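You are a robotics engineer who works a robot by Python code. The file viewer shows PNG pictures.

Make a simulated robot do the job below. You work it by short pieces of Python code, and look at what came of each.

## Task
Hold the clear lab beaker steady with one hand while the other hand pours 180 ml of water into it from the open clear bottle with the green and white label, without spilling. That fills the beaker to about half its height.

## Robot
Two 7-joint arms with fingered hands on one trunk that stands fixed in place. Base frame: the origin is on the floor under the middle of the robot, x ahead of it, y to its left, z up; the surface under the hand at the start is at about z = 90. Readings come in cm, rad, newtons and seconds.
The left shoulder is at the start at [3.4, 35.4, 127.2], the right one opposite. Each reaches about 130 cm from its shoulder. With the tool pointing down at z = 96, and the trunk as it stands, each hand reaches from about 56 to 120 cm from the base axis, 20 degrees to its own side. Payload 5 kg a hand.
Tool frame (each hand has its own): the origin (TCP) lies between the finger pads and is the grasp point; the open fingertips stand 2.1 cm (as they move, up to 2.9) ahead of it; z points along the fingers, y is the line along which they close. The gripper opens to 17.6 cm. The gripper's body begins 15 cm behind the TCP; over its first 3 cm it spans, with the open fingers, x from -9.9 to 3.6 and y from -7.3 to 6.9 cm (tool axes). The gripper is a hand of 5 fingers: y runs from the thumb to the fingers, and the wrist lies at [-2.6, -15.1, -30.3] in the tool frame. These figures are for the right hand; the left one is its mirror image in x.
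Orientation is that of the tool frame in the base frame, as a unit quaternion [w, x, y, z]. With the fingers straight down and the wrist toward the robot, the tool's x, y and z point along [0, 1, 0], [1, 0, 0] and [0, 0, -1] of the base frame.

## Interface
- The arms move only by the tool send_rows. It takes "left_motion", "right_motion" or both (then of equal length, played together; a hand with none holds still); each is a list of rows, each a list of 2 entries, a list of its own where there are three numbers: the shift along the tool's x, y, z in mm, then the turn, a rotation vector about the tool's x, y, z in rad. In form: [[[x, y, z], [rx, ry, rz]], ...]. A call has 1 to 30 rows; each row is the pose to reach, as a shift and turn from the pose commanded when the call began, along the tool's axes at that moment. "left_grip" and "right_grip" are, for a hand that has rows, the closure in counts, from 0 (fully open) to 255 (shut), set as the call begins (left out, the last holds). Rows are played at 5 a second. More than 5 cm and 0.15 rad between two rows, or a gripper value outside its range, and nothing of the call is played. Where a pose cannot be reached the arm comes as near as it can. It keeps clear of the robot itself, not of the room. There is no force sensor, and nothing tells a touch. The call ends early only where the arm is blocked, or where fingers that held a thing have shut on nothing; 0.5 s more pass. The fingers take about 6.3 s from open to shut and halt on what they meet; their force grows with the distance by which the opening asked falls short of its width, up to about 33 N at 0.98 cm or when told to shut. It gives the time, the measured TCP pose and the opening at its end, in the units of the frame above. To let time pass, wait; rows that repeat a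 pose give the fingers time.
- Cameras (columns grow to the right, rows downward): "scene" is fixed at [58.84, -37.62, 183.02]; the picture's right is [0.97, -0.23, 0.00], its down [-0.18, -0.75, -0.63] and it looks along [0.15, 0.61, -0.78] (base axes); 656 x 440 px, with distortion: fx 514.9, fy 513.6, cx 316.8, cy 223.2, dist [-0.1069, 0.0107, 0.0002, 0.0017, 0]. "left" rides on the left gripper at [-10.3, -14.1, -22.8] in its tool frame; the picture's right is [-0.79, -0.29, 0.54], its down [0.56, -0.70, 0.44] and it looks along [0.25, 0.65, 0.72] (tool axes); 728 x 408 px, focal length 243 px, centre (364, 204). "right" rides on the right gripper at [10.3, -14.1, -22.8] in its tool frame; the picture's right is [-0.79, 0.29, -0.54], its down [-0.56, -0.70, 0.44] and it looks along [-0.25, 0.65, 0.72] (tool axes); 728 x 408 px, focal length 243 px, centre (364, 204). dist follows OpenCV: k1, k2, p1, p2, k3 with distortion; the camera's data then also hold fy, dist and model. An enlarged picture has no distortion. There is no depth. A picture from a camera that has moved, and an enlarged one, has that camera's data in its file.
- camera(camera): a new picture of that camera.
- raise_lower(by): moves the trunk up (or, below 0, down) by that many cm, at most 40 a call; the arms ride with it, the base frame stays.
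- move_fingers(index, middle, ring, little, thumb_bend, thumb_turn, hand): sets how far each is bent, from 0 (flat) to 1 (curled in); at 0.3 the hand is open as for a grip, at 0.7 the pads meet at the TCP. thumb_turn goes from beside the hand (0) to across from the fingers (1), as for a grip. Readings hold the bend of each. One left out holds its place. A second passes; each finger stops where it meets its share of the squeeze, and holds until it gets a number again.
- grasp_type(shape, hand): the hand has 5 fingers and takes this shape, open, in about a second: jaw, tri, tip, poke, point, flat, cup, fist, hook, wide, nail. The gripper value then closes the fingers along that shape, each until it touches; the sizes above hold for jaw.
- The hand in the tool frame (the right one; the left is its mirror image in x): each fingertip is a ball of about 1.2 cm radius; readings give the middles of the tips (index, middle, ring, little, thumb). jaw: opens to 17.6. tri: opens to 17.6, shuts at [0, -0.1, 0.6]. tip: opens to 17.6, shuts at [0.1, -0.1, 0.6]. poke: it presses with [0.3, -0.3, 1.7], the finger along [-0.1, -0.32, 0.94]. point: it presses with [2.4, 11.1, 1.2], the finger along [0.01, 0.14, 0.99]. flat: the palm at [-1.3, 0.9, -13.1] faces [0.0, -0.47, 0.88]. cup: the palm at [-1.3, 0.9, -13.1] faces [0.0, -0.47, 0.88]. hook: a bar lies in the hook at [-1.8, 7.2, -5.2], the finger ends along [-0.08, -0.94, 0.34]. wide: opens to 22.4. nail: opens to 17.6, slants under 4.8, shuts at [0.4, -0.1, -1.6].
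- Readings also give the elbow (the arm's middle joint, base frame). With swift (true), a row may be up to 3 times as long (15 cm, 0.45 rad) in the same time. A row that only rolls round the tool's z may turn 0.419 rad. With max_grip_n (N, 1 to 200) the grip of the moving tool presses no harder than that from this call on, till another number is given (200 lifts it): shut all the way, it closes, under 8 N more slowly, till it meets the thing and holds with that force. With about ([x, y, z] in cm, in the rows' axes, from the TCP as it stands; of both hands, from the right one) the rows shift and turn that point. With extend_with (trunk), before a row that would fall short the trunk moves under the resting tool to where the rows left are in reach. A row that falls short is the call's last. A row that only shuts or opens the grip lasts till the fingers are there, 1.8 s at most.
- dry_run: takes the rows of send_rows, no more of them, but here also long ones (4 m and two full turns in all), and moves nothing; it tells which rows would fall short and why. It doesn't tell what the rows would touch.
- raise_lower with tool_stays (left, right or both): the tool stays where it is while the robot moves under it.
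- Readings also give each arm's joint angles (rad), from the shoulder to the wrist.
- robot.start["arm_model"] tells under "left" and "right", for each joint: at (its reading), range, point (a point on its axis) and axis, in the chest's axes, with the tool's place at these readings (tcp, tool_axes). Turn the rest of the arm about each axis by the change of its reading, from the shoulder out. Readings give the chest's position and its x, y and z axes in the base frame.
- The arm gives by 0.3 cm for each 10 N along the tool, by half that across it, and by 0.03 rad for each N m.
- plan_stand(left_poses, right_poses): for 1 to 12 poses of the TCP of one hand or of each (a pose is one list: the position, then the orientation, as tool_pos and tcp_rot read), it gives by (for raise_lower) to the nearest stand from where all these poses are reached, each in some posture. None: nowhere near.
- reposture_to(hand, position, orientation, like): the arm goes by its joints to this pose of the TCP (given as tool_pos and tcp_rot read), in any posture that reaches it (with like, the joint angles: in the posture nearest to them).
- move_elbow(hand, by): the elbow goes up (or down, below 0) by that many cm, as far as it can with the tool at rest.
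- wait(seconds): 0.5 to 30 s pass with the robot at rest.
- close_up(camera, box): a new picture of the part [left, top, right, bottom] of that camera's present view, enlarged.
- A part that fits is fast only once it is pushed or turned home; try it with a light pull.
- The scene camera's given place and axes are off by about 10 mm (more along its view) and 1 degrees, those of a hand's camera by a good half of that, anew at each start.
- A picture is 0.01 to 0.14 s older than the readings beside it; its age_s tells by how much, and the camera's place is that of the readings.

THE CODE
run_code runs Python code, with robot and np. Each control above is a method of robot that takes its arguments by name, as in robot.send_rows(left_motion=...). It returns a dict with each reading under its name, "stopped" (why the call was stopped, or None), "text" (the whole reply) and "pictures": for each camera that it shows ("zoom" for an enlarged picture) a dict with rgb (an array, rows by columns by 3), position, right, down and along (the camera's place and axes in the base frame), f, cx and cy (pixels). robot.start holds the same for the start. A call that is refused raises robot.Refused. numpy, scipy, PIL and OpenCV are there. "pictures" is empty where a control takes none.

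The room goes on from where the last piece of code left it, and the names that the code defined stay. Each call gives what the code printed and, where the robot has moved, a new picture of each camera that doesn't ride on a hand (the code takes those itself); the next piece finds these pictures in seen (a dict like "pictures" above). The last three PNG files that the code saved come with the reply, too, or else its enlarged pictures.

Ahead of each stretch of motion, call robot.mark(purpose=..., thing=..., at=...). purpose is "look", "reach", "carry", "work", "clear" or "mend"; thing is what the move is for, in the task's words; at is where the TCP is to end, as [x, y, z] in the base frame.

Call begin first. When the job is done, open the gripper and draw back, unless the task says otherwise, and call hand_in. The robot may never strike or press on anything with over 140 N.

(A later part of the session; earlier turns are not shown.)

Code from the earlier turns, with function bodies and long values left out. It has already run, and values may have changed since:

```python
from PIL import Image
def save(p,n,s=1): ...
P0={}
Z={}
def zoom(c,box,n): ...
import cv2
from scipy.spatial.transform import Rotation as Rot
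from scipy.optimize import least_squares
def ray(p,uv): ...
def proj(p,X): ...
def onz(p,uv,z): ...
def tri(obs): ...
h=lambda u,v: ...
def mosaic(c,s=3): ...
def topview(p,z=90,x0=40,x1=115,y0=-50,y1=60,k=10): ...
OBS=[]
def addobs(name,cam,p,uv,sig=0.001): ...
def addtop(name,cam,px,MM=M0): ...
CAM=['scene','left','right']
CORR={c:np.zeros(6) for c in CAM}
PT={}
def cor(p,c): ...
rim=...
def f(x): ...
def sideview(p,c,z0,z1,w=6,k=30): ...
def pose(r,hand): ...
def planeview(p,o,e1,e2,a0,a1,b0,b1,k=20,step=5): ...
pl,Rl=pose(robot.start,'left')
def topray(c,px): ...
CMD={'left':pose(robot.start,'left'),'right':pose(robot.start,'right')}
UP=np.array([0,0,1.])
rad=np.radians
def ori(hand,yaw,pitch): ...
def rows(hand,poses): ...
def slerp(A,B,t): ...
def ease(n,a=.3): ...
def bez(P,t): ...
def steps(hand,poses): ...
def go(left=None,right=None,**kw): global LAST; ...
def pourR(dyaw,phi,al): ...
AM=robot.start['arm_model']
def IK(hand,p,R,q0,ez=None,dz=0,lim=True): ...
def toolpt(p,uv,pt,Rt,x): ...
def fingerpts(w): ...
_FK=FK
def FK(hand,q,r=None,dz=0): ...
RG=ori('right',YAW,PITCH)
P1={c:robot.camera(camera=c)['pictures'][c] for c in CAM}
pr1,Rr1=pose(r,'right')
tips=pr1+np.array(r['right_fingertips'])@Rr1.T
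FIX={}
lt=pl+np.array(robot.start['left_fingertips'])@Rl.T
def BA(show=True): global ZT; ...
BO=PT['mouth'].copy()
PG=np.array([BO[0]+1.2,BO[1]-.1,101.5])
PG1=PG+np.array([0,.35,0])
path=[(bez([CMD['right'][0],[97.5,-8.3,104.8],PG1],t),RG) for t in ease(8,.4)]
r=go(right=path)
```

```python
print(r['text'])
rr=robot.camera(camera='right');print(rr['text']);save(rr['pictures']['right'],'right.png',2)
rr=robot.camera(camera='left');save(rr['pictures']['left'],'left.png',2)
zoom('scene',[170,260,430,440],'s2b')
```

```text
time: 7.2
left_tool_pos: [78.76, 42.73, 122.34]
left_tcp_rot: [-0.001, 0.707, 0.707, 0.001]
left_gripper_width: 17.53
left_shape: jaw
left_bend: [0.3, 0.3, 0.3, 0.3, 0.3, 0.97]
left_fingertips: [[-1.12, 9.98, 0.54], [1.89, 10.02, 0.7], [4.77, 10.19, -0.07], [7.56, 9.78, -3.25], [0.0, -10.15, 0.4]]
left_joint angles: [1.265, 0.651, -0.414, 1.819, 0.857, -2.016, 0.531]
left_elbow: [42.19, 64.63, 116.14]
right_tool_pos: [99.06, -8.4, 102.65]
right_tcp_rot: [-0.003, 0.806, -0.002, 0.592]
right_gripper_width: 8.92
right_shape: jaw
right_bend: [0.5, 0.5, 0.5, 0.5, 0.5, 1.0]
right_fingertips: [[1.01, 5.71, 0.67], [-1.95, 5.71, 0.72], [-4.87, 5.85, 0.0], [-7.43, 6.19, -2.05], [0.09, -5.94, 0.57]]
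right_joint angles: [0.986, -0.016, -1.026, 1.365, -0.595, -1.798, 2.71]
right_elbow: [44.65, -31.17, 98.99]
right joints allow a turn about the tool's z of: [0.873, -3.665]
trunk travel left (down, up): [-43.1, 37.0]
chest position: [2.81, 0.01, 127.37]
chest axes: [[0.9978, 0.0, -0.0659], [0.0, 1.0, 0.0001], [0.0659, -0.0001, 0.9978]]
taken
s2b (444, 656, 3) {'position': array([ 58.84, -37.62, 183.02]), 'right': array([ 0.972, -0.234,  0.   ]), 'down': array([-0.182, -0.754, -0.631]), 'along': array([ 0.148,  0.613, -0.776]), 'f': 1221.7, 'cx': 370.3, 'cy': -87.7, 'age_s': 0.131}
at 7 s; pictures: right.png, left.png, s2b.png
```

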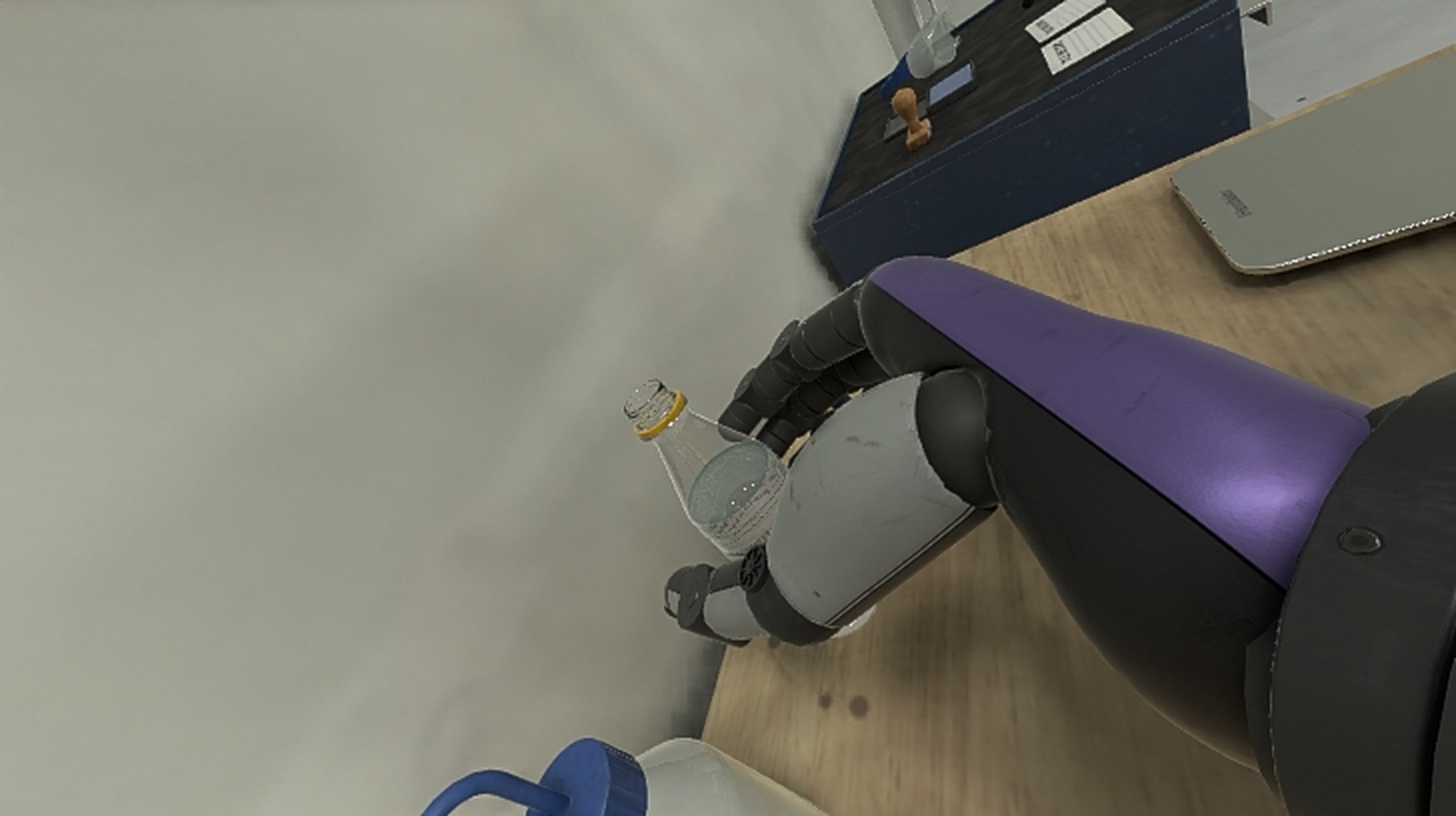

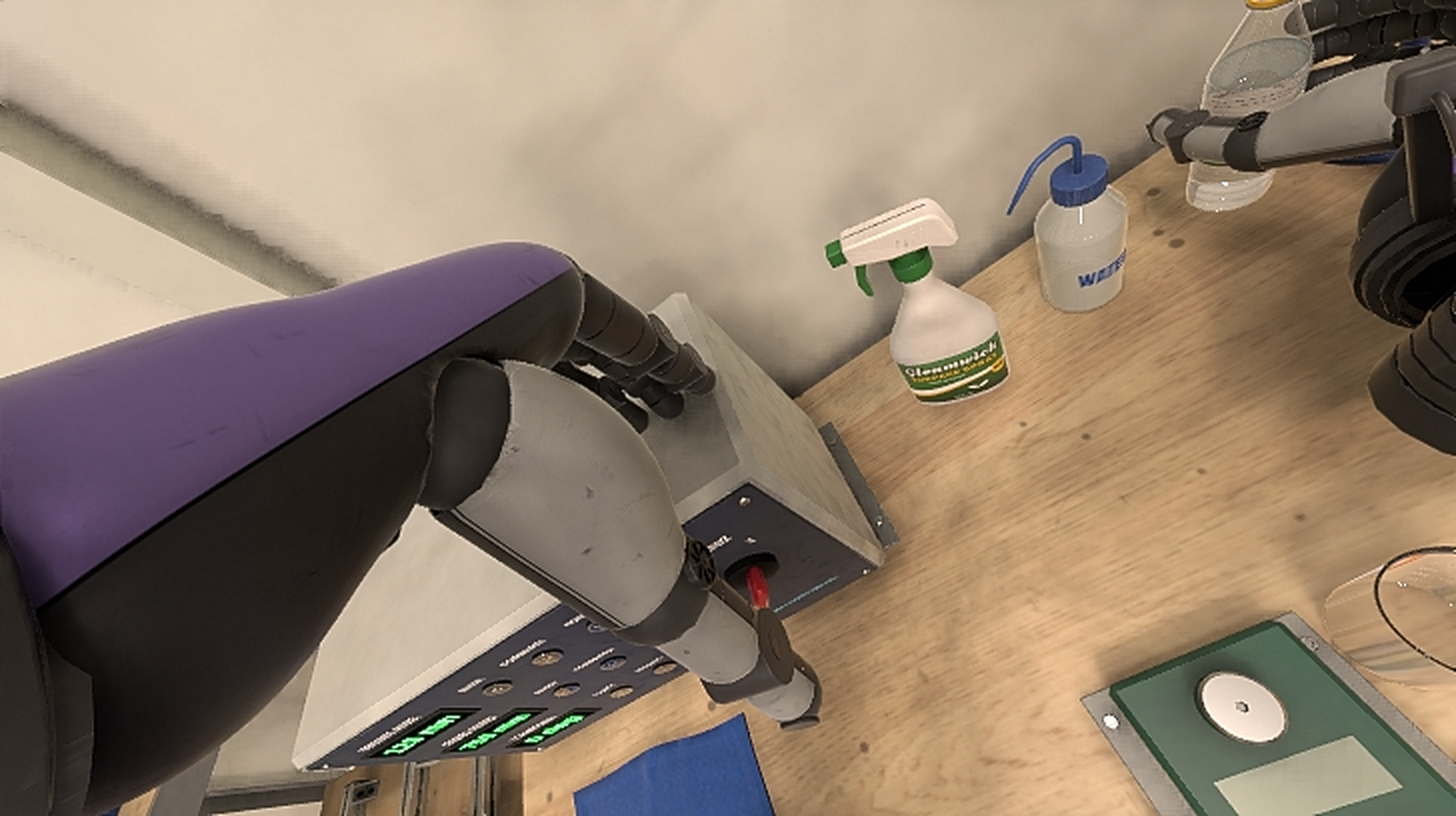

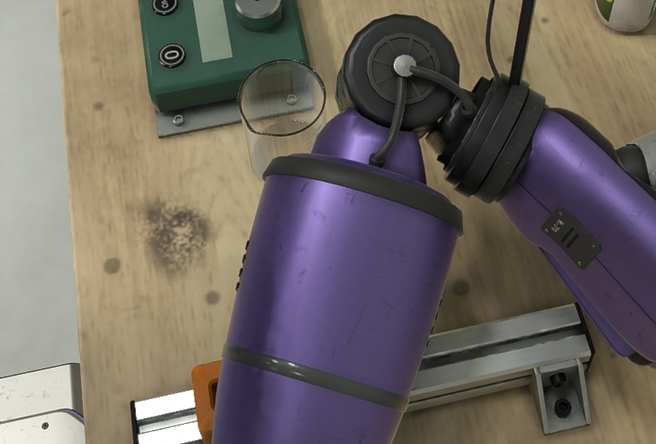

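```python
robot.mark(purpose='mend',thing='right arm, lifting the elbow clear of the bench',at=PG1.tolist())
r=robot.move_elbow(hand='right',by=7);LAST=r
print(r['text'])
print('slider',tri([topray('right',(657,615)),(cor(Z['s2b'],'scene'),(193,367))]))
zoom('scene',[170,260,430,440],'s3b');zoom('scene',[410,300,590,440],'s3')
```

```text
time: 8.6
left_tool_pos: [79.14, 42.68, 122.45]
left_tcp_rot: [-0.002, 0.707, 0.707, 0.0]
left_gripper_width: 17.53
left_shape: jaw
left_bend: [0.3, 0.3, 0.3, 0.3, 0.3, 0.97]
left_fingertips: [[-1.12, 9.98, 0.54], [1.89, 10.02, 0.7], [4.77, 10.19, -0.07], [7.56, 9.78, -3.25], [0.0, -10.15, 0.4]]
left_joint angles: [1.271, 0.651, -0.414, 1.817, 0.859, -2.019, 0.531]
left_elbow: [42.43, 64.32, 116.13]
right_tool_pos: [99.3, -8.51, 101.72]
right_tcp_rot: [0.001, 0.808, -0.002, 0.589]
right_gripper_width: 8.93
right_shape: jaw
right_bend: [0.5, 0.5, 0.5, 0.5, 0.5, 1.0]
right_fingertips: [[1.01, 5.71, 0.67], [-1.95, 5.71, 0.72], [-4.87, 5.85, 0.0], [-7.43, 6.19, -2.05], [0.09, -5.94, 0.57]]
right_joint angles: [1.183, 0.072, -1.323, 1.365, -0.262, -1.899, 2.932]
right_elbow: [48.96, -35.24, 106.69]
trunk travel left (down, up): [-43.1, 37.0]
chest position: [3.4, -0.01, 127.21]
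chest axes: [[0.9976, 0.0, -0.0699], [0.0, 1.0, -0.0001], [0.0699, 0.0001, 0.9976]]
slider (array([51.925, -5.685, 97.096]), array([0.045, 0.045]))
s3b (444, 656, 3) {'position': array([ 58.84, -37.62, 183.02]), 'right': array([ 0.972, -0.234,  0.   ]), 'down': array([-0.182, -0.754, -0.631]), 'along': array([ 0.148,  0.613, -0.776]), 'f': 1221.7, 'cx': 370.3, 'cy': -87.7, 'age_s': 0.117}
s3 (444, 656, 3) {'position': array([ 58.84, -37.62, 183.02]), 'right': array([ 0.972, -0.234,  0.   ]), 'down': array([-0.182, -0.754, -0.631]), 'along': array([ 0.148,  0.613, -0.776]), 'f': 1511.4, 'cx': -230.6, 'cy': -227.4, 'age_s': 0.117}
at 9 s; pictures: scene, s3b.png, s3.png
```

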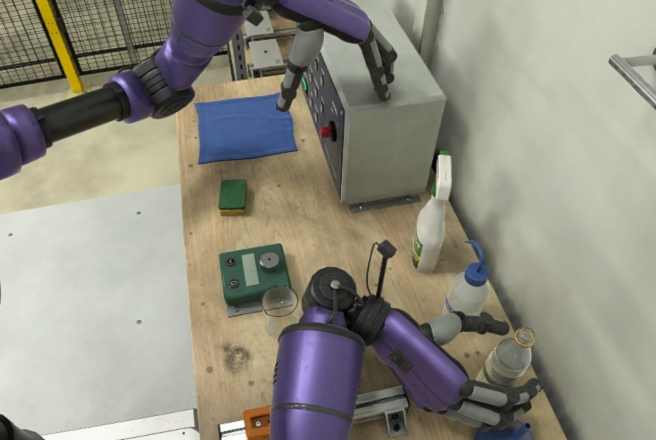

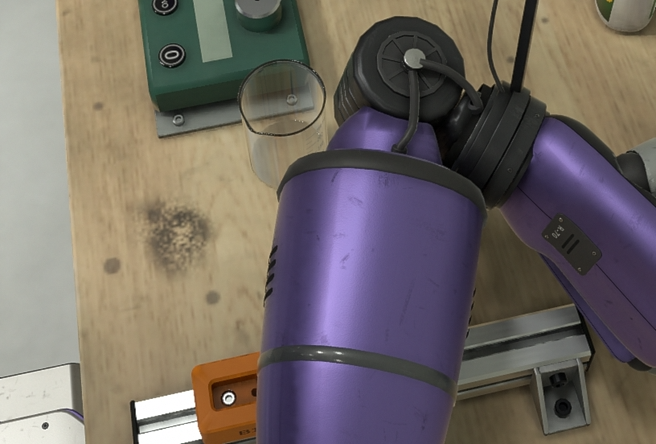

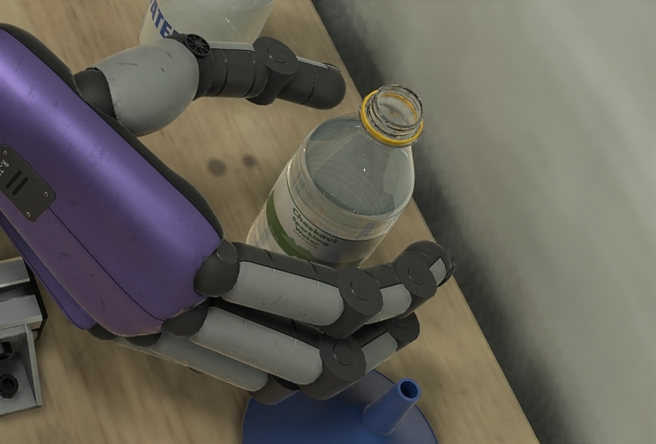

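```python
robot.mark(purpose='reach',thing='open clear bottle with the green and white label',at=PG.tolist())
PG=PG1+np.array([0,-.25,0])
r=go(right=[(PG1+(PG-PG1)*t,RG) for t in(.3,.6,.8,.9,1.)],right_grip=255,max_grip_n=22)
print(r['right_fingertips'],r['right_bend'],r['chest position'])
zoom('scene',[410,300,590,440],'s4');zoom('right',[290,160,430,280],'r4');zoom('left',[528,0,728,130],'l4')
```

```text
t 11.4 stopped None
right [ 99.36  -8.71 101.7 ] err [-0.123 -0.032  0.2  ] [0.    0.01  0.003] w 4.91 elbow [47.45, -34.76, 103.37] q [1.096, 0.049, -1.194, 1.372, -0.396, -1.864, 2.824]
[[1.02, 3.48, 0.81], [-1.94, 3.87, 0.67], [-4.8, 3.88, -0.03], [-7.35, 3.62, -2.13], [0.06, -3.87, 0.55]] [0.6, 0.58, 0.58, 0.61, 0.59, 1.0] [3.41, -0.01, 127.21]
s4 (444, 656, 3) {'position': array([ 58.84, -37.62, 183.02]), 'right': array([ 0.972, -0.234,  0.   ]), 'down': array([-0.182, -0.754, -0.631]), 'along': array([ 0.148,  0.613, -0.776]), 'f': 1511.4, 'cx': -230.6, 'cy': -227.4, 'age_s': 0.109}
r4 (408, 728, 3) {'position': array([ 81.01,   5.31, 118.77]), 'right': array([-0.764, -0.288, -0.578]), 'down': array([ 0.242,  0.703, -0.669]), 'along': array([ 0.599, -0.651, -0.467]), 'f': 824.7, 'cx': 377.6, 'cy': 149.6, 'age_s': 0.127}
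l4 (408, 728, 3) {'position': array([ 65.15,  32.48, 145.22]), 'right': array([-0.289, -0.79 , -0.541]), 'down': array([-0.704,  0.559, -0.439]), 'along': array([ 0.649,  0.254, -0.718]), 'f': 761.3, 'cx': -414.4, 'cy': 640.2, 'age_s': 0.121}
at 11 s; pictures: scene, s4.png, r4.png, l4.png
```

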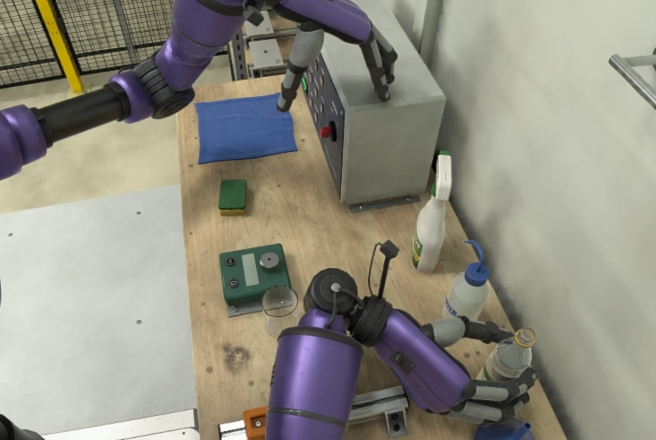

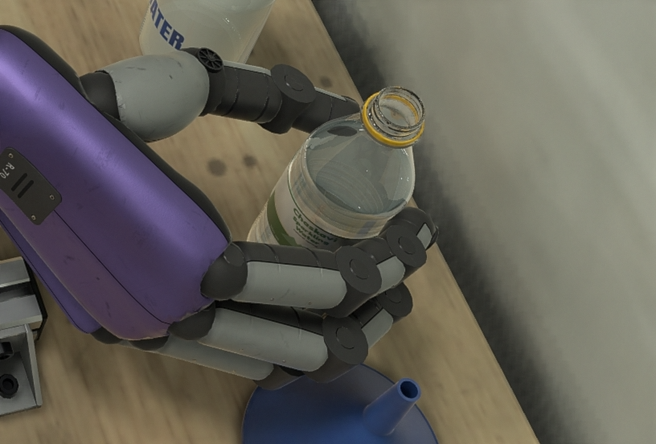

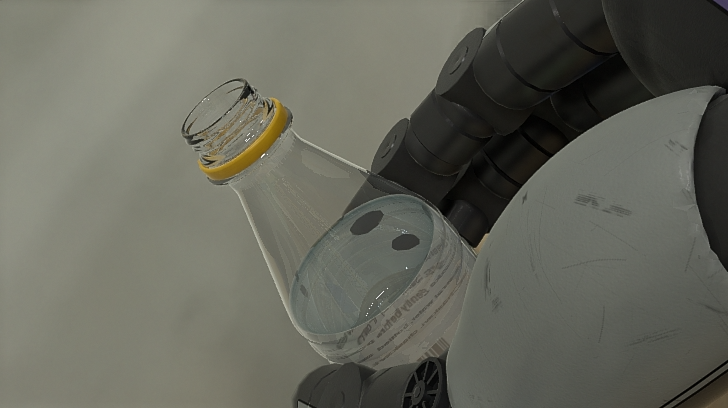

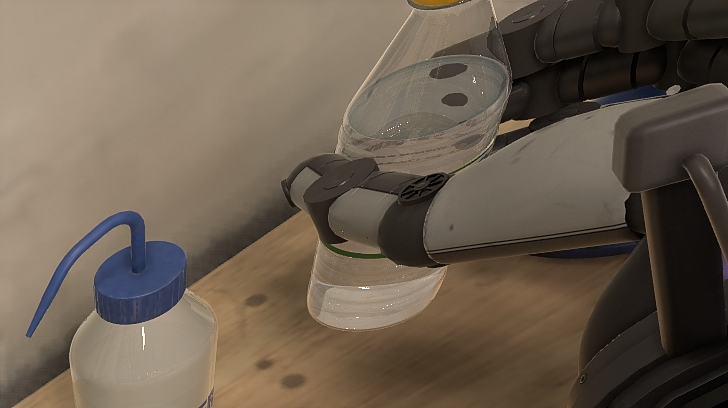

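```python
FK=_FK
pg_meas,Rg_meas=pose(r,'right')
print('cab',tri([(cor(P0['right'],'right'),h(918,779)),(cor(P1['right'],'right'),h(1152,94))]))
def sim(hand,poses,q,dz=0):
    q=np.array(q,float);a,B,_=FK(hand,q,dz=dz);p0,R0=CMD[hand];p0=p0+dz*UP
    dp=R0.T@(a-p0);dR=R0.T@B;out=[];lo,hi=np.array(AM[hand]['range']).T
    for p,R in poses:
        p=p+R@dp;R=R@dR
        for it in range(6):
            a,B,J=FK(hand,q,dz=dz);Jm=np.array([np.r_[np.cross(ax,a-pt)/100,ax] for pt,ax in J]).T
            e=np.r_[(p-a)/100,Rot.from_matrix(R@B.T).as_rotvec()];Ji=np.linalg.pinv(Jm)
            g=np.maximum(0,lo+.3-q)-np.maximum(0,q-hi+.3)
            q=q+Ji@e+(np.eye(7)-Ji@Jm)@g*.12
        J=FK(hand,q,dz=dz)[2];out.append((q.copy(),J[3][0],J[5][0]))
    return out
def fitrim():
    def f(x):
        r=[]
        for z,(c,uvs) in rim.items():
            p=cor(Z[z],c)
            for uv in uvs: r.append(np.linalg.norm(onz(p,uv,x[2])[:2]-x[:2])-x[3])
        return r
    return least_squares(f,[63,13,99,3.5]).x
BK=fitrim();print(BK)
mouthT=Rg_meas.T@(BO+np.array([.1,-.05,0])-pg_meas);axT=Rg_meas.T@UP;print(mouthT,axT)
DY,PHI=135,42
D=np.array([np.cos(rad(DY)),np.sin(rad(DY)),0])
def carry(al_end=35,n=26):
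    Re=pourR(DY,PHI,al_end);m=np.array([BK[0],BK[1],113])-D*8;pe=m-Re@mouthT
    out=[]
    for t in ease(n,.25):
        s=np.clip((t-.1)/.9,0,1);s=s*s*(3-2*s)*.5+.5*s;a=al_end*np.clip((t-.55)/.45,0,1)**1.5
        yaw=(DY-90+PHI)*s
        out.append((bez([PG,PG+[-1,0,10],[88,-4,113],pe],t),pourR(yaw+90-PHI,PHI,a)))
    return out
cp=carry();print(steps('right',cp))
for (p,R),(q,e,w) in list(zip(cp,sim('right',cp,r['right_joint angles'])))[1::2]:print(p,'elbow',e,'wrist',w,q)
```

```text
cab (array([ 62.41 , -63.892,  96.607]), array([0.125, 0.125]))
[61.845 13.227 99.549  3.447]
[ 8.744  0.011 -3.965] [ 0.948 -0.    -0.318]
(np.float64(2.36390945716044), 0.10799374756682685)
[ 99.402  -8.671 102.157] elbow [ 46.745 -33.81  101.896] wrist [ 68.279   6.216 110.344] [ 1.066  0.035 -1.14   1.379 -0.452 -1.854  2.777]
[ 99.032  -8.58  103.843] elbow [ 46.487 -33.282 101.499] wrist [ 67.909   6.308 112.03 ] [ 1.054  0.023 -1.097  1.401 -0.49  -1.86   2.728]
[ 98.152  -8.27  105.885] elbow [ 46.149 -35.308 100.855] wrist [ 66.018   4.287 114.072] [ 1.038  0.062 -1.068  1.505 -0.485 -1.831  2.659]
[ 96.751  -7.704 107.64 ] elbow [ 45.438 -39.137  99.987] wrist [ 63.236   0.48  115.828] [ 1.014  0.138 -1.045  1.651 -0.437 -1.762  2.586]
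[ 94.898  -6.9   108.928] elbow [ 44.405 -43.904  99.488] wrist [ 60.494  -4.312 117.116] [ 0.992  0.233 -1.025  1.796 -0.346 -1.658  2.524]
[ 92.608  -5.861 109.743] elbow [ 42.905 -49.11   99.4  ] wrist [ 58.318  -9.661 117.931] [ 0.971  0.339 -1.     1.918 -0.225 -1.516  2.467]
[ 89.9    -4.591 110.079] elbow [ 41.066 -54.323  99.916] wrist [ 57.008 -15.    118.267] [ 0.954  0.448 -0.976  2.006 -0.081 -1.338  2.409]
[ 86.791  -3.093 109.929] elbow [ 39.748 -58.931 101.783] wrist [ 56.463 -19.265 118.646] [ 0.969  0.55  -0.983  2.056  0.073 -1.163  2.306]
[ 83.297  -1.371 109.288] elbow [ 39.049 -62.43  104.415] wrist [ 56.114 -21.993 118.933] [ 1.011  0.633 -1.027  2.084  0.205 -1.008  2.166]
[ 79.437   0.573 108.149] elbow [ 38.828 -64.593 106.873] wrist [ 55.286 -23.083 118.84 ] [ 1.063  0.688 -1.097  2.11   0.287 -0.889  2.014]
[ 75.541   2.572 106.641] elbow [ 38.956 -65.411 108.342] wrist [ 53.503 -22.663 118.248] [ 1.102  0.71  -1.17   2.148  0.296 -0.828  1.885]
[ 72.603   4.101 105.306] elbow [ 39.202 -65.298 108.629] wrist [ 51.395 -21.588 117.45 ] [ 1.115  0.709 -1.22   2.187  0.255 -0.824  1.808]
[ 71.508   4.676 104.769] elbow [ 39.322 -65.104 108.549] wrist [ 50.436 -21.048 117.074] [ 1.117  0.704 -1.237  2.204  0.23  -0.831  1.783]
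at 11 s; pictures: none, as the robot has not moved
```

```python
robot.mark(purpose='carry',thing='open clear bottle with the green and white label',at=(PG+8*UP).tolist())
r=robot.raise_lower(by=8);LAST=r;print(r['text'])
zoom('scene',[430,280,610,420],'s5');zoom('right',[290,160,430,280],'r5')
```

```text
time: 13.0
left_tool_pos: [79.27, 42.75, 129.86]
left_tcp_rot: [-0.003, 0.707, 0.707, 0.0]
left_gripper_width: 17.53
left_shape: jaw
left_bend: [0.3, 0.3, 0.3, 0.3, 0.3, 0.97]
left_fingertips: [[-1.12, 9.98, 0.54], [1.89, 10.02, 0.7], [4.77, 10.19, -0.07], [7.56, 9.78, -3.25], [0.0, -10.15, 0.4]]
left_joint angles: [1.225, 0.618, -0.38, 1.803, 0.813, -2.035, 0.496]
left_elbow: [42.75, 63.37, 123.1]
right_tool_pos: [99.39, -8.89, 109.3]
right_tcp_rot: [0.0, 0.812, 0.001, 0.584]
right_gripper_width: 4.86
right_shape: jaw
right_bend: [0.6, 0.58, 0.58, 0.61, 0.59, 1.0]
right_fingertips: [[1.02, 3.48, 0.81], [-1.94, 3.87, 0.67], [-4.8, 3.88, -0.03], [-7.35, 3.62, -2.13], [0.06, -3.87, 0.55]]
right_joint angles: [0.696, -0.262, -0.574, 1.356, -1.068, -1.496, 2.442]
right_elbow: [34.66, -20.59, 99.7]
trunk travel left (down, up): [-51.1, 29.0]
chest position: [2.83, 0.02, 135.16]
chest axes: [[0.9991, 0.0, -0.0424], [0.0, 1.0, -0.0003], [0.0424, 0.0003, 0.9991]]
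s5 (444, 656, 3) {'position': array([ 58.84, -37.62, 183.02]), 'right': array([ 0.972, -0.234,  0.   ]), 'down': array([-0.182, -0.754, -0.631]), 'along': array([ 0.148,  0.613, -0.776]), 'f': 1517.6, 'cx': -294.3, 'cy': -168.8, 'age_s': 0.108}
r5 (408, 728, 3) {'position': array([ 80.99,   5.17, 126.29]), 'right': array([-0.762, -0.29 , -0.58 ]), 'down': array([ 0.243,  0.701, -0.67 ]), 'along': array([ 0.601, -0.651, -0.464]), 'f': 824.7, 'cx': 377.6, 'cy': 149.6, 'age_s': 0.126}
at 13 s; pictures: scene, s5.png, r5.png
```

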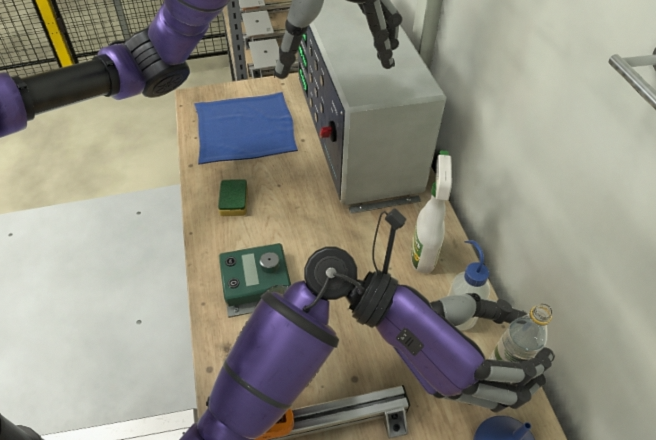

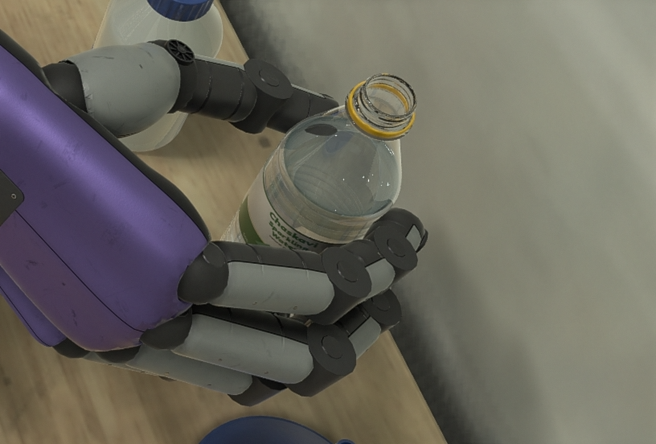

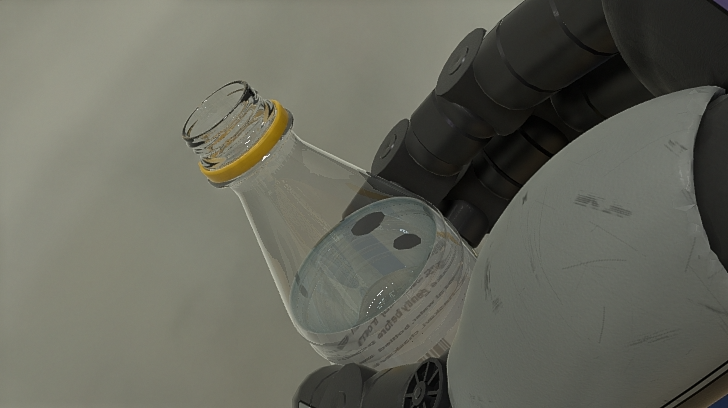

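```python
CMD['left']=pose(r,'left');CMD['right']=(pose(r,'right')[0],RG)
# bottle model
hs=np.arange(.25,21.1,.05);ri=np.interp(hs,[0,.25,1.2,13.0,13.7,19.0,21.1],[2.4,2.6,3.1,3.1,3.0,1.12,1.1])
def vol(al,head=0):
    a=rad(al);lev=21.1*np.cos(a)-1.1*np.sin(a)+head;u=np.clip((lev-hs*np.cos(a))/np.sin(a)/ri,-1,1)
    return (ri**2*(np.pi/2+np.arcsin(u)+u*np.sqrt(1-u*u))).sum()*.05
V0=(np.pi*ri**2)[hs<13.65].sum()*.05;print(V0,[(a,round(V0-vol(a))) for a in range(66,91,2)])
LYAW=-100
RL=ori('left',LYAW,45);fl=np.array([np.cos(rad(LYAW)),np.sin(rad(LYAW)),0]);PL=np.array([BK[0],BK[1],96.7])+.5*fl
LPRE=PL-7*RL[:,2]
n=24
Re=pourR(DY,PHI,30);pe=np.array([BK[0],BK[1],114])-D*9-Re@mouthT
cp=[];lp=[]
for t in ease(n,.3):
    a=30*np.clip((t-.5)/.5,0,1)**1.5;yaw=(DY-90+PHI)*t
    cp.append((bez([CMD['right'][0],[92,-6,113],[80,1,111],pe],t),pourR(yaw+90-PHI,PHI,a)))
    lp.append((bez([CMD['left'][0],[68,33,127],LPRE-9*RL[:,2],LPRE],t),slerp(CMD['left'][1],RL,t)))
print(steps('right',cp),steps('left',lp))
for (p,R),(q,e,w),(q2,e2,w2),(p2,_) in list(zip(cp,sim('right',cp,r['right_joint angles']),sim('left',lp,r['left_joint angles']),lp))[1::2]:print(p,'el',e,'wr',w,'bottom',p+R@(mouthT-21.1*axT),'| L',p2,e2)
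print(robot.dry_run(left_motion=rows('left',lp),right_motion=rows('right',cp))['text'])
```

```text
400.83774064068353 [(66, -62), (68, -55), (70, -47), (72, -35), (74, -21), (76, -2), (78, 24), (80, 59), (82, 99), (84, 143), (86, 187), (88, 232), (90, 274)]
(np.float64(1.8245894456871177), 0.10185050999475063) (np.float64(2.4902720781099434), 0.04297928877952679)
[ 98.875  -8.685 109.545] el [ 35.249 -22.515  99.088] wr [ 67.259   5.261 117.556] bottom [98.011 -8.736 97.988] | L [ 78.506  42.081 129.638] [ 41.425  65.69  124.542]
[ 97.354  -8.044 110.14 ] el [ 34.351 -25.465  97.401] wr [ 64.527   2.748 118.152] bottom [96.499 -8.179 98.583] | L [ 76.475  40.211 128.761] [ 39.627  67.969 124.937]
[ 94.968  -6.959 110.762] el [ 32.58  -28.885  95.283] wr [ 60.941  -0.94  118.774] bottom [94.141 -7.215 99.204] | L [ 73.809  37.525 126.888] [ 37.41   70.075 124.176]
[ 92.083  -5.565 111.126] el [ 30.715 -32.685  93.539] wr [ 57.531  -5.068 119.139] bottom [91.307 -5.95  99.569] | L [ 71.203  34.561 124.09 ] [ 34.99   71.694 122.243]
[ 89.03   -4.033 111.146] el [ 29.155 -36.759  92.475] wr [ 54.849  -9.103 119.159] bottom [88.326 -4.537 99.589] | L [ 68.981  31.666 120.743] [ 32.558  72.587 119.307]
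[ 85.886  -2.425 110.834] el [ 27.934 -41.134  92.108] wr [ 52.967 -12.93  118.848] bottom [85.272 -3.036 99.277] | L [ 67.132  28.874 117.069] [ 29.832  73.157 116.112]
[ 82.71   -0.797 110.205] el [ 27.741 -45.895  92.902] wr [ 51.832 -16.045 118.704] bottom [82.314 -2.082 98.693] | L [ 65.629  26.2   113.275] [ 26.87   73.425 112.951]
[ 79.564   0.797 109.274] el [ 28.291 -50.68   94.729] wr [ 51.256 -18.434 118.602] bottom [79.749 -1.546 97.925] | L [ 64.444  23.66  109.571] [ 23.874  73.302 109.92 ]
[ 76.525   2.292 108.064] el [ 29.202 -55.042  97.276] wr [ 51.078 -20.184 118.335] bottom [77.743 -1.173 97.071] | L [ 63.553  21.285 106.182] [ 21.071  72.771 107.114]
[ 73.95    3.5   106.765] el [ 30.155 -58.37   99.913] wr [ 51.136 -21.291 117.858] bottom [76.47  -0.831 96.314] | L [ 62.982  19.316 103.587] [ 18.882  72.008 104.867]
[ 72.272   4.244 105.756] el [ 30.838 -60.328 101.831] wr [ 51.248 -21.864 117.356] bottom [75.866 -0.532 95.826] | L [ 62.698  18.045 102.107] [ 17.6    71.371 103.487]
[ 71.695   4.489 105.375] el [ 31.083 -60.962 102.525] wr [ 51.298 -22.04  117.137] bottom [75.701 -0.406 95.663] | L [ 62.617  17.61  101.65 ] [ 17.194  71.129 103.031]
every row is in reach
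left fingertips at the last pose, as now bent (base frame): [[72.1, 14.6, 102.6], [72.4, 16.6, 100.4], [73.0, 19.1, 98.8], [73.4, 23.3, 99.2], [52.4, 19.0, 101.8]]
right fingertips at the last pose, as now bent (base frame): [[74.7, 5.7, 107.3], [76.0, 3.9, 105.4], [76.7, 1.6, 103.7], [76.7, -1.7, 102.9], [68.1, 4.8, 103.9]]
at 13 s; pictures: scene
```

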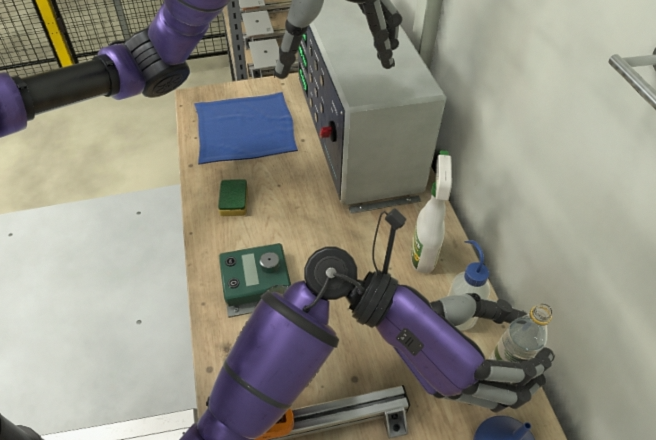

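```python
ts=ease(n,.3)
cp=[(p+UP*1.0*t,R) for (p,R),t in zip(cp,ts)]
robot.mark(purpose='carry',thing='open clear bottle with the green and white label',at=cp[-1][0].tolist())
r=go(left=lp,right=cp,left_grip=100)
print(r['chest position'],r['left_fingertips'])
P6={c:robot.camera(camera=c)['pictures'][c] for c in CAM}
save(P6['right'],'right.png',2);save(P6['left'],'left.png',2);zoom('scene',[200,230,380,360],'s6')
```

```text
t 18.8 stopped None
left [ 62.46  17.55 102.05] err [-0.157 -0.06   0.4  ] [ 0.003 -0.001 -0.   ] w 10.7 elbow [18.3, 71.07, 103.64] q [0.389, 0.82, -0.377, 2.218, 1.141, -1.061, 0.89]
right [ 71.66   4.48 106.68] err [-0.035 -0.009  0.305] [ 0.002  0.001 -0.003] w 4.87 elbow [32.89, -62.38, 105.8] q [0.78, 0.628, -1.04, 2.142, 0.194, -0.757, 1.623]
[2.61, 0.04, 135.25] [[-0.9, 6.6, 0.68], [1.87, 6.6, 0.67], [4.69, 6.64, -0.05], [7.45, 7.04, -2.15], [0.01, -6.69, 0.51]]
s6 (444, 656, 3) {'position': array([ 58.84, -37.62, 183.02]), 'right': array([ 0.972, -0.234,  0.   ]), 'down': array([-0.182, -0.754, -0.631]), 'along': array([ 0.148,  0.613, -0.776]), 'f': 1728.0, 'cx': 420.0, 'cy': -23.0, 'age_s': 0.114}
at 19 s; pictures: scene, right.png, left.png, s6.png
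```

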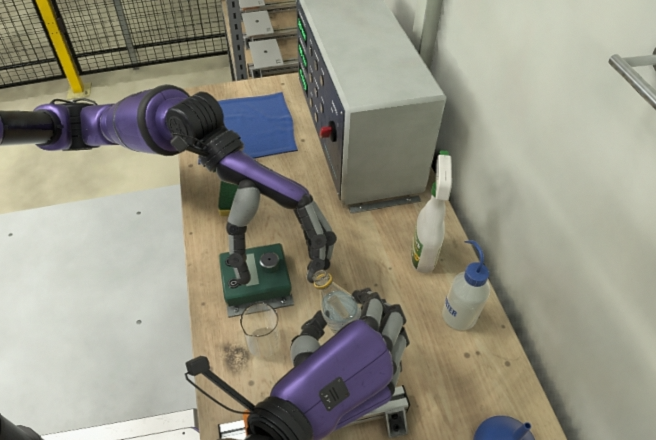

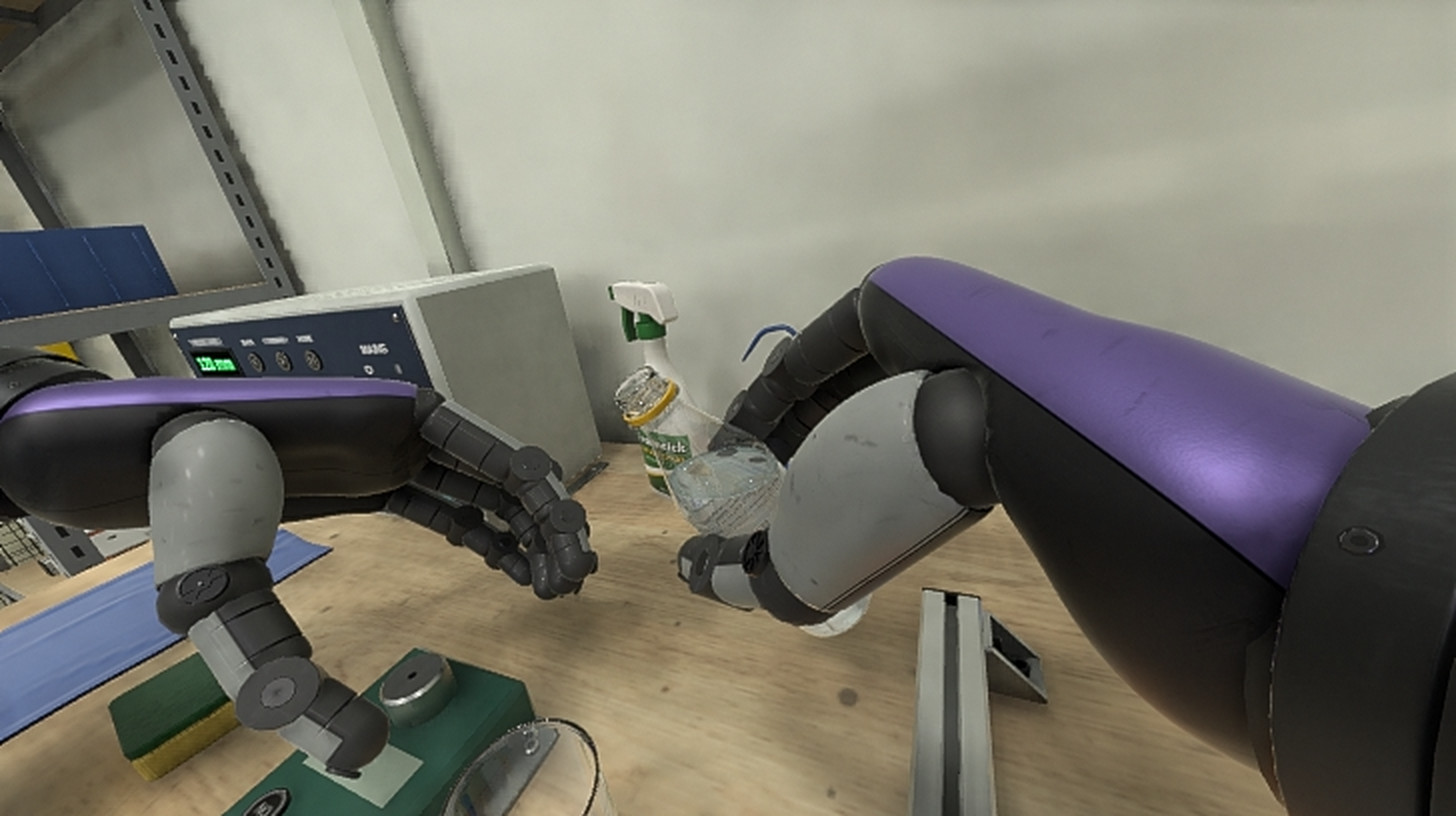

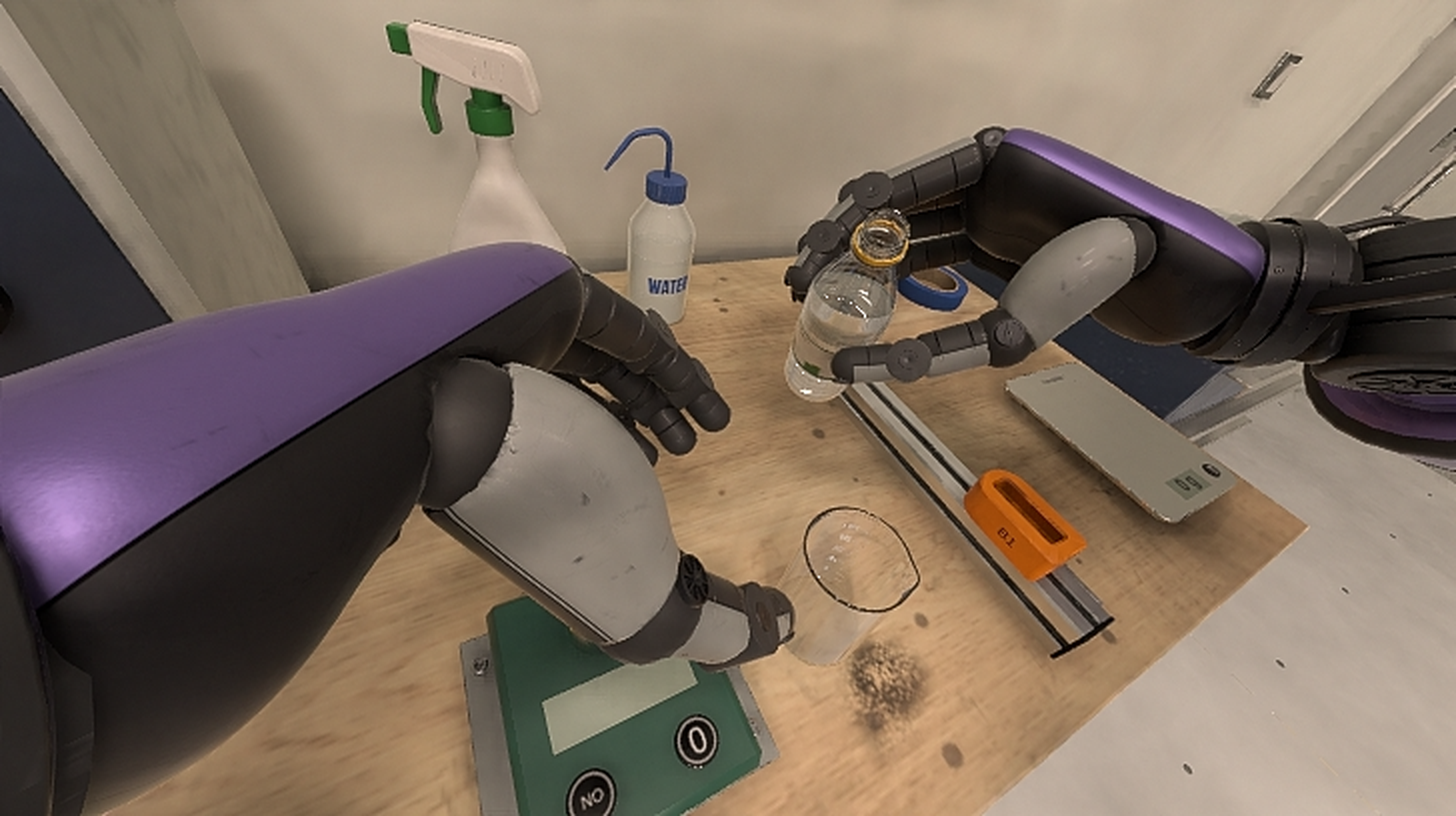

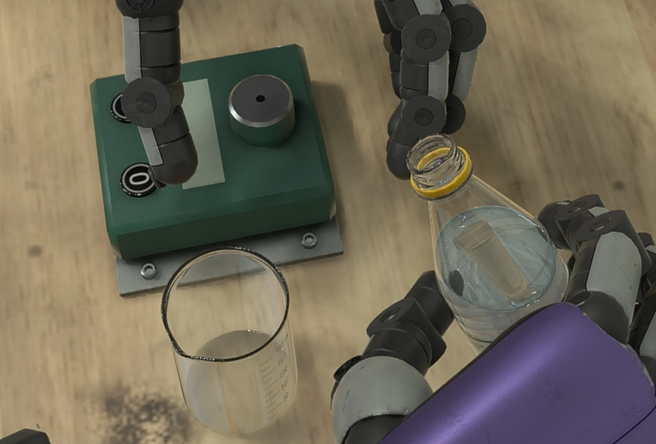

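```python
zoom('left',[370,240,480,340],'l6');zoom('scene',[220,290,300,370],'s6b');zoom('right',[180,315,340,408],'r6')
```

```text
l6 (408, 728, 3) {'position': array([ 50.1 ,  28.69, 125.74]), 'right': array([-0.445, -0.878,  0.176]), 'down': array([-0.678,  0.202, -0.706]), 'along': array([ 0.585, -0.434, -0.685]), 'f': 989.7, 'cx': 115.1, 'cy': -146.9, 'age_s': 0.127}
s6b (444, 656, 3) {'position': array([ 58.84, -37.62, 183.02]), 'right': array([ 0.972, -0.234,  0.   ]), 'down': array([-0.182, -0.754, -0.631]), 'along': array([ 0.148,  0.613, -0.776]), 'f': 2786.0, 'cx': 639.2, 'cy': -363.1, 'age_s': 0.114}
r6 (408, 728, 3) {'position': array([ 50.42,  -6.99, 122.21]), 'right': array([ 0.383, -0.912, -0.147]), 'down': array([-0.387, -0.014, -0.922]), 'along': array([ 0.838,  0.41 , -0.359]), 'f': 1064.1, 'cx': 820.3, 'cy': -487.0, 'age_s': 0.133}
at 19 s; pictures: l6.png, s6b.png, r6.png
```

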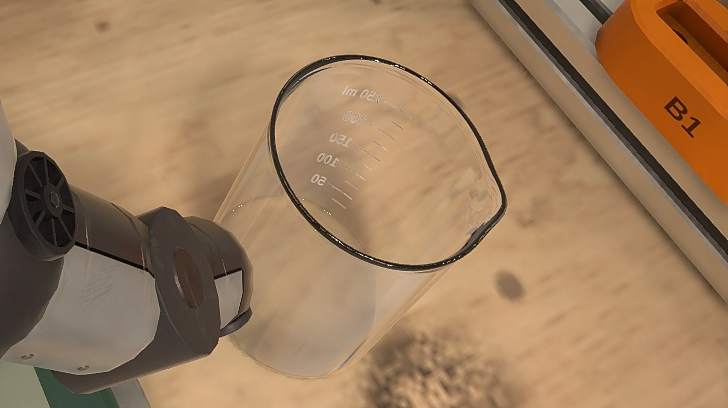

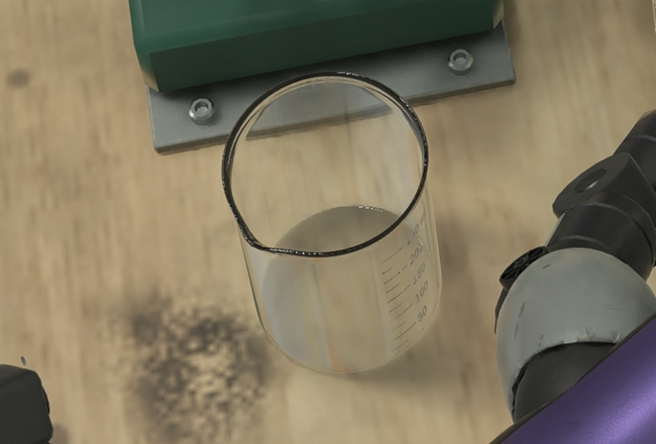

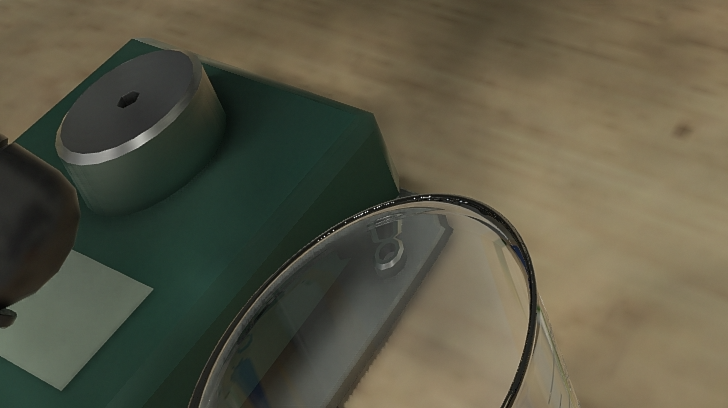

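```python
addobs('hex','right',Z['r6'],(128,99));addobs('kD','right',Z['r6'],(682,130));addobs('kD','left',Z['l6'],(102,25))
addobs('kG','left',Z['l6'],(509,286));addobs('kG','scene',Z['s3b'],(212,297));addtop('kG','right',(580,600))
addobs('nozzle','left',P6['left'],h(606,169),.003);addobs('k1','left',P6['left'],h(723,310),.003)
addobs('kH','left',P6['left'],h(952,754),.002);addobs('kH','scene',Z['s3b'],(112,265));addtop('kH','right',(537,675))
addobs('kI','left',P6['left'],h(818,433),.002);addobs('kI','right',P6['right'],h(848,696),.002);addtop('kI','right',(614,406))
BA()
BK0=fitrim();sp0=onz(cor(Z['rb'],'right'),(357,266),BK0[2])
rim0=rim
rim={'l6':('left',[(273,135),(285,92),(315,66),(355,58),(400,68),(445,97),(475,133),(285,182),(320,230),(370,260),(420,268)]),
's6b':('scene',[(226,170),(240,121),(280,87),(330,74),(380,87),(415,120),(426,165),(408,211),(365,245)]),
'r6':('right',[(197,400),(236,321),(300,254),(370,211),(430,198),(490,213),(528,272),(530,340),(509,400)])}
BK=fitrim();sp=onz(cor(Z['l6'],'left'),(504,206),BK[2])
print(BK0,BK,np.linalg.norm(BK[:2]-BK0[:2]),np.degrees(np.arctan2(*(sp0-BK0[:3])[1::-1])),np.degrees(np.arctan2(*(sp-BK[:3])[1::-1])))
for z,(c,uvs) in rim.items():print(z,np.array([np.linalg.norm(onz(cor(Z[z],c),uv,BK[2])[:2]-BK[:2])-BK[3] for uv in uvs]))
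def oncyl(p,uv,c,rr,far):
    o,d=ray(p,uv);o2=o[:2]-c[:2];A=d[:2]@d[:2];B=o2@d[:2];C=o2@o2-rr*rr;t=(-B+(1 if far else -1)*np.sqrt(max(0,B*B-A*C)))/A;return o+t*d
for v,uv in[(25,(339,203)),(50,(342,192)),(100,(353,172)),(150,(368,153)),(175,(381,145)),(200,(383,131)),(225,(398,125)),(250,(402,109))]:print(v,oncyl(cor(Z['l6'],'left'),uv,BK,3.42,True))
for v,uv in[(50,(403,332)),(100,(399,307)),(150,(396,281)),(200,(392,254))]:print(v,oncyl(cor(Z['s6b'],'scene'),uv,BK,3.42,False))
```

```text
scene [-0.799 -0.23  -1.483  0.008 -0.014 -0.013]
left [ 0.166  0.548  0.176 -0.007  0.007  0.   ]
right [-0.036  0.198 -1.084 -0.01  -0.001 -0.005]
table 89.97824267207196 0.13075452742371163
ftip [ 96.082 -20.315 102.359] [0.18  0.079 0.205] [0.9, 0.6] 
hex [61.451 25.123 96.817] [0.065 0.103 0.108] [0.2, 0.5, 0.7, 0.8] 
k1 [96.103 -1.681 89.977] [0.095 0.052 0.132] [0.4, 0.4, 0.5, 0.2, 0.1] 
k2 [98.399 -1.72  89.976] [0.102 0.052 0.132] [0.3, 0.4, 0.6, 0.3] 
k3 [103.295  -5.197  89.979] [0.122 0.052 0.132] [0.3, 0.8, 0.4] 
kA [87.468 21.723 89.98 ] [0.088 0.099 0.132] [0.5, 0.6, 0.6] 
kB [83.181 18.271 89.976] [0.078 0.091 0.132] [0.6, 0.4, 0.5] 
kC [75.842 13.765 89.979] [0.069 0.086 0.132] [0.2, 0.2] 
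kD [69.875 11.613 89.977] [0.052 0.073 0.131] [0.6, 0.4, 0.4, 0.5] 
kE [67.644 52.202 89.978] [0.1   0.161 0.132] [0.4, 0.2] 
kF [105.802   2.622  89.981] [0.156 0.095 0.132] [1.5, 1.1] 
kG [53.589  1.977 89.979] [0.068 0.072 0.132] [0.6, 0.3, 0.8] 
kH [46.054  6.361 89.978] [0.088 0.081 0.132] [0.3, 0.4, 0.4] 
kI [73.194 -1.488 89.979] [0.068 0.062 0.132] [0.2, 0.6, 0.4] 
li0 [ 89.075  41.583 121.817] [0.109 0.115 0.112] [0.3] [-0.015 -0.008 -0.017]
lt0 [ 68.965  42.687 121.975] [0.107 0.116 0.113] [0.6] [ 0.006 -0.023 -0.029]
mouth [ 98.333  -8.669 111.194] [0.122 0.064 0.104] [0.4, 0.9, 0.5] 
nozzle [ 98.056  13.672 107.003] [0.225 0.129 0.201] [0.1, 0.5, 0.2, 0.6] 
pc [64.869 17.109 90.35 ] [0.07  0.094 0.186] [0.1, 0.1] 
ri1 [ 93.576 -13.947 108.277] [0.087 0.084 0.087] [0.4, 0.6] [ 0.081  0.075 -0.016]
rm1 [ 92.687 -13.951 105.455] [0.089 0.098 0.091] [0.4] [ 0.065  0.07  -0.01 ]
rt1 [ 93.207  -2.361 107.478] [0.111 0.107 0.117] [0.9] [0.061 0.011 0.032]
s1 [97.986 40.113 90.609] [0.156 0.159 0.222] [0.2, 0.4, 0.4] 
s2 [85.977 40.12  90.564] [0.11  0.147 0.211] [0.7, 0.2, 0.2] 
[61.772 13.272 99.363  3.453] [46271.341 10291.525   103.697 47344.14 ] 47338.85010744205 -138.52121870430622 -167.45943023430854
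l6 [-1.664 -2.357 -2.447 -1.982 -1.037  0.285  1.447 -0.599  0.742  1.945  2.795]
s6b [ 3.342  2.318  0.684 -0.995 -2.319 -2.903 -2.604 -1.454  0.234]
r6 [ 2.806  1.593  0.381 -0.518 -0.866 -0.685  0.285  1.346  2.228]
25 [  3208.947  -7582.566 -11976.017]
50 [  3369.548  -7830.598 -12146.587]
100 [  3480.958  -7998.763 -11887.577]
150 [  3441.411  -7939.425 -11241.416]
175 [  3226.738  -7610.378 -10437.912]
200 [  3468.942  -7980.775 -10732.823]
225 [ 3161.159 -7507.431 -9773.321]
250 [ 3379.443 -7845.661 -9957.802]
50 [   322.38   11357.959 -23192.592]
100 [   320.7    11351.796 -22679.927]
150 [   329.91   11385.497 -22246.411]
200 [   330.992  11389.443 -21746.565]
at 19 s; pictures: none, as the robot has not moved
```

```python
def fitrim(rim,fix=None):
    g=np.mean([onz(cor(Z[z],c),uv,99.36) for z,(c,uvs) in rim.items() for uv in uvs],0)
    def f(x):
        return [np.linalg.norm(onz(cor(Z[z],c),uv,x[2])[:2]-x[:2])-x[3] for z,(c,uvs) in rim.items() for uv in uvs]
    s=least_squares(f,[*g,3.45]);print('rms',np.std(s.fun));return s.x
BK=fitrim(rim);sp=onz(cor(Z['l6'],'left'),(504,206),BK[2])
print(BK0,BK,np.linalg.norm(BK[:2]-BK0[:2]),np.degrees(np.arctan2(*(sp0-BK0[:3])[1::-1])),np.degrees(np.arctan2(*(sp-BK[:3])[1::-1])))
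for v,uv in[(25,(339,203)),(50,(342,192)),(100,(353,172)),(150,(368,153)),(175,(381,145)),(200,(383,131)),(225,(398,125)),(250,(402,109))]:print(v,oncyl(cor(Z['l6'],'left'),uv,BK,3.45,True))
for v,uv in[(50,(403,332)),(100,(399,307)),(150,(396,281)),(200,(392,254))]:print(v,oncyl(cor(Z['s6b'],'scene'),uv,BK,3.45,False))
p=cor(Z['s6'],'scene')
print('dev',[onz(p,uv,94.05) for uv in[(107,228),(332,186),(93,80),(300,44)]],'btn',onz(p,(140,180),94.3),'plate',[onz(p,uv,90.3) for uv in[(121,294),(342,249)]])
```

```text
rms 0.04082817726573652
[61.772 13.272 99.363  3.453] [57.271  9.995 99.355  3.474] 5.567408197366128 -138.52121870430622 -137.7676604459549
25 [58.762  6.884 90.768]
50 [58.893  6.95  91.489]
100 [58.981  6.999 92.967]
150 [58.95   6.981 94.452]
175 [58.777  6.891 95.271]
200 [58.972  6.993 95.998]
225 [58.722  6.865 96.74 ]
250 [58.901  6.954 97.571]
50 [58.934  6.972 91.718]
100 [58.928  6.969 93.706]
150 [58.961  6.987 95.65 ]
200 [58.965  6.989 97.651]
dev [array([50.97 , 19.608, 94.05 ]), array([64.82 , 19.603, 94.05 ]), array([51.223, 30.901, 94.05 ]), array([64.788, 30.879, 94.05 ])] btn [53.328 22.439 94.3  ] plate [array([51.041, 17.127, 90.3  ]), array([64.866, 17.302, 90.3  ])]
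at 19 s; pictures: none, as the robot has not moved
```

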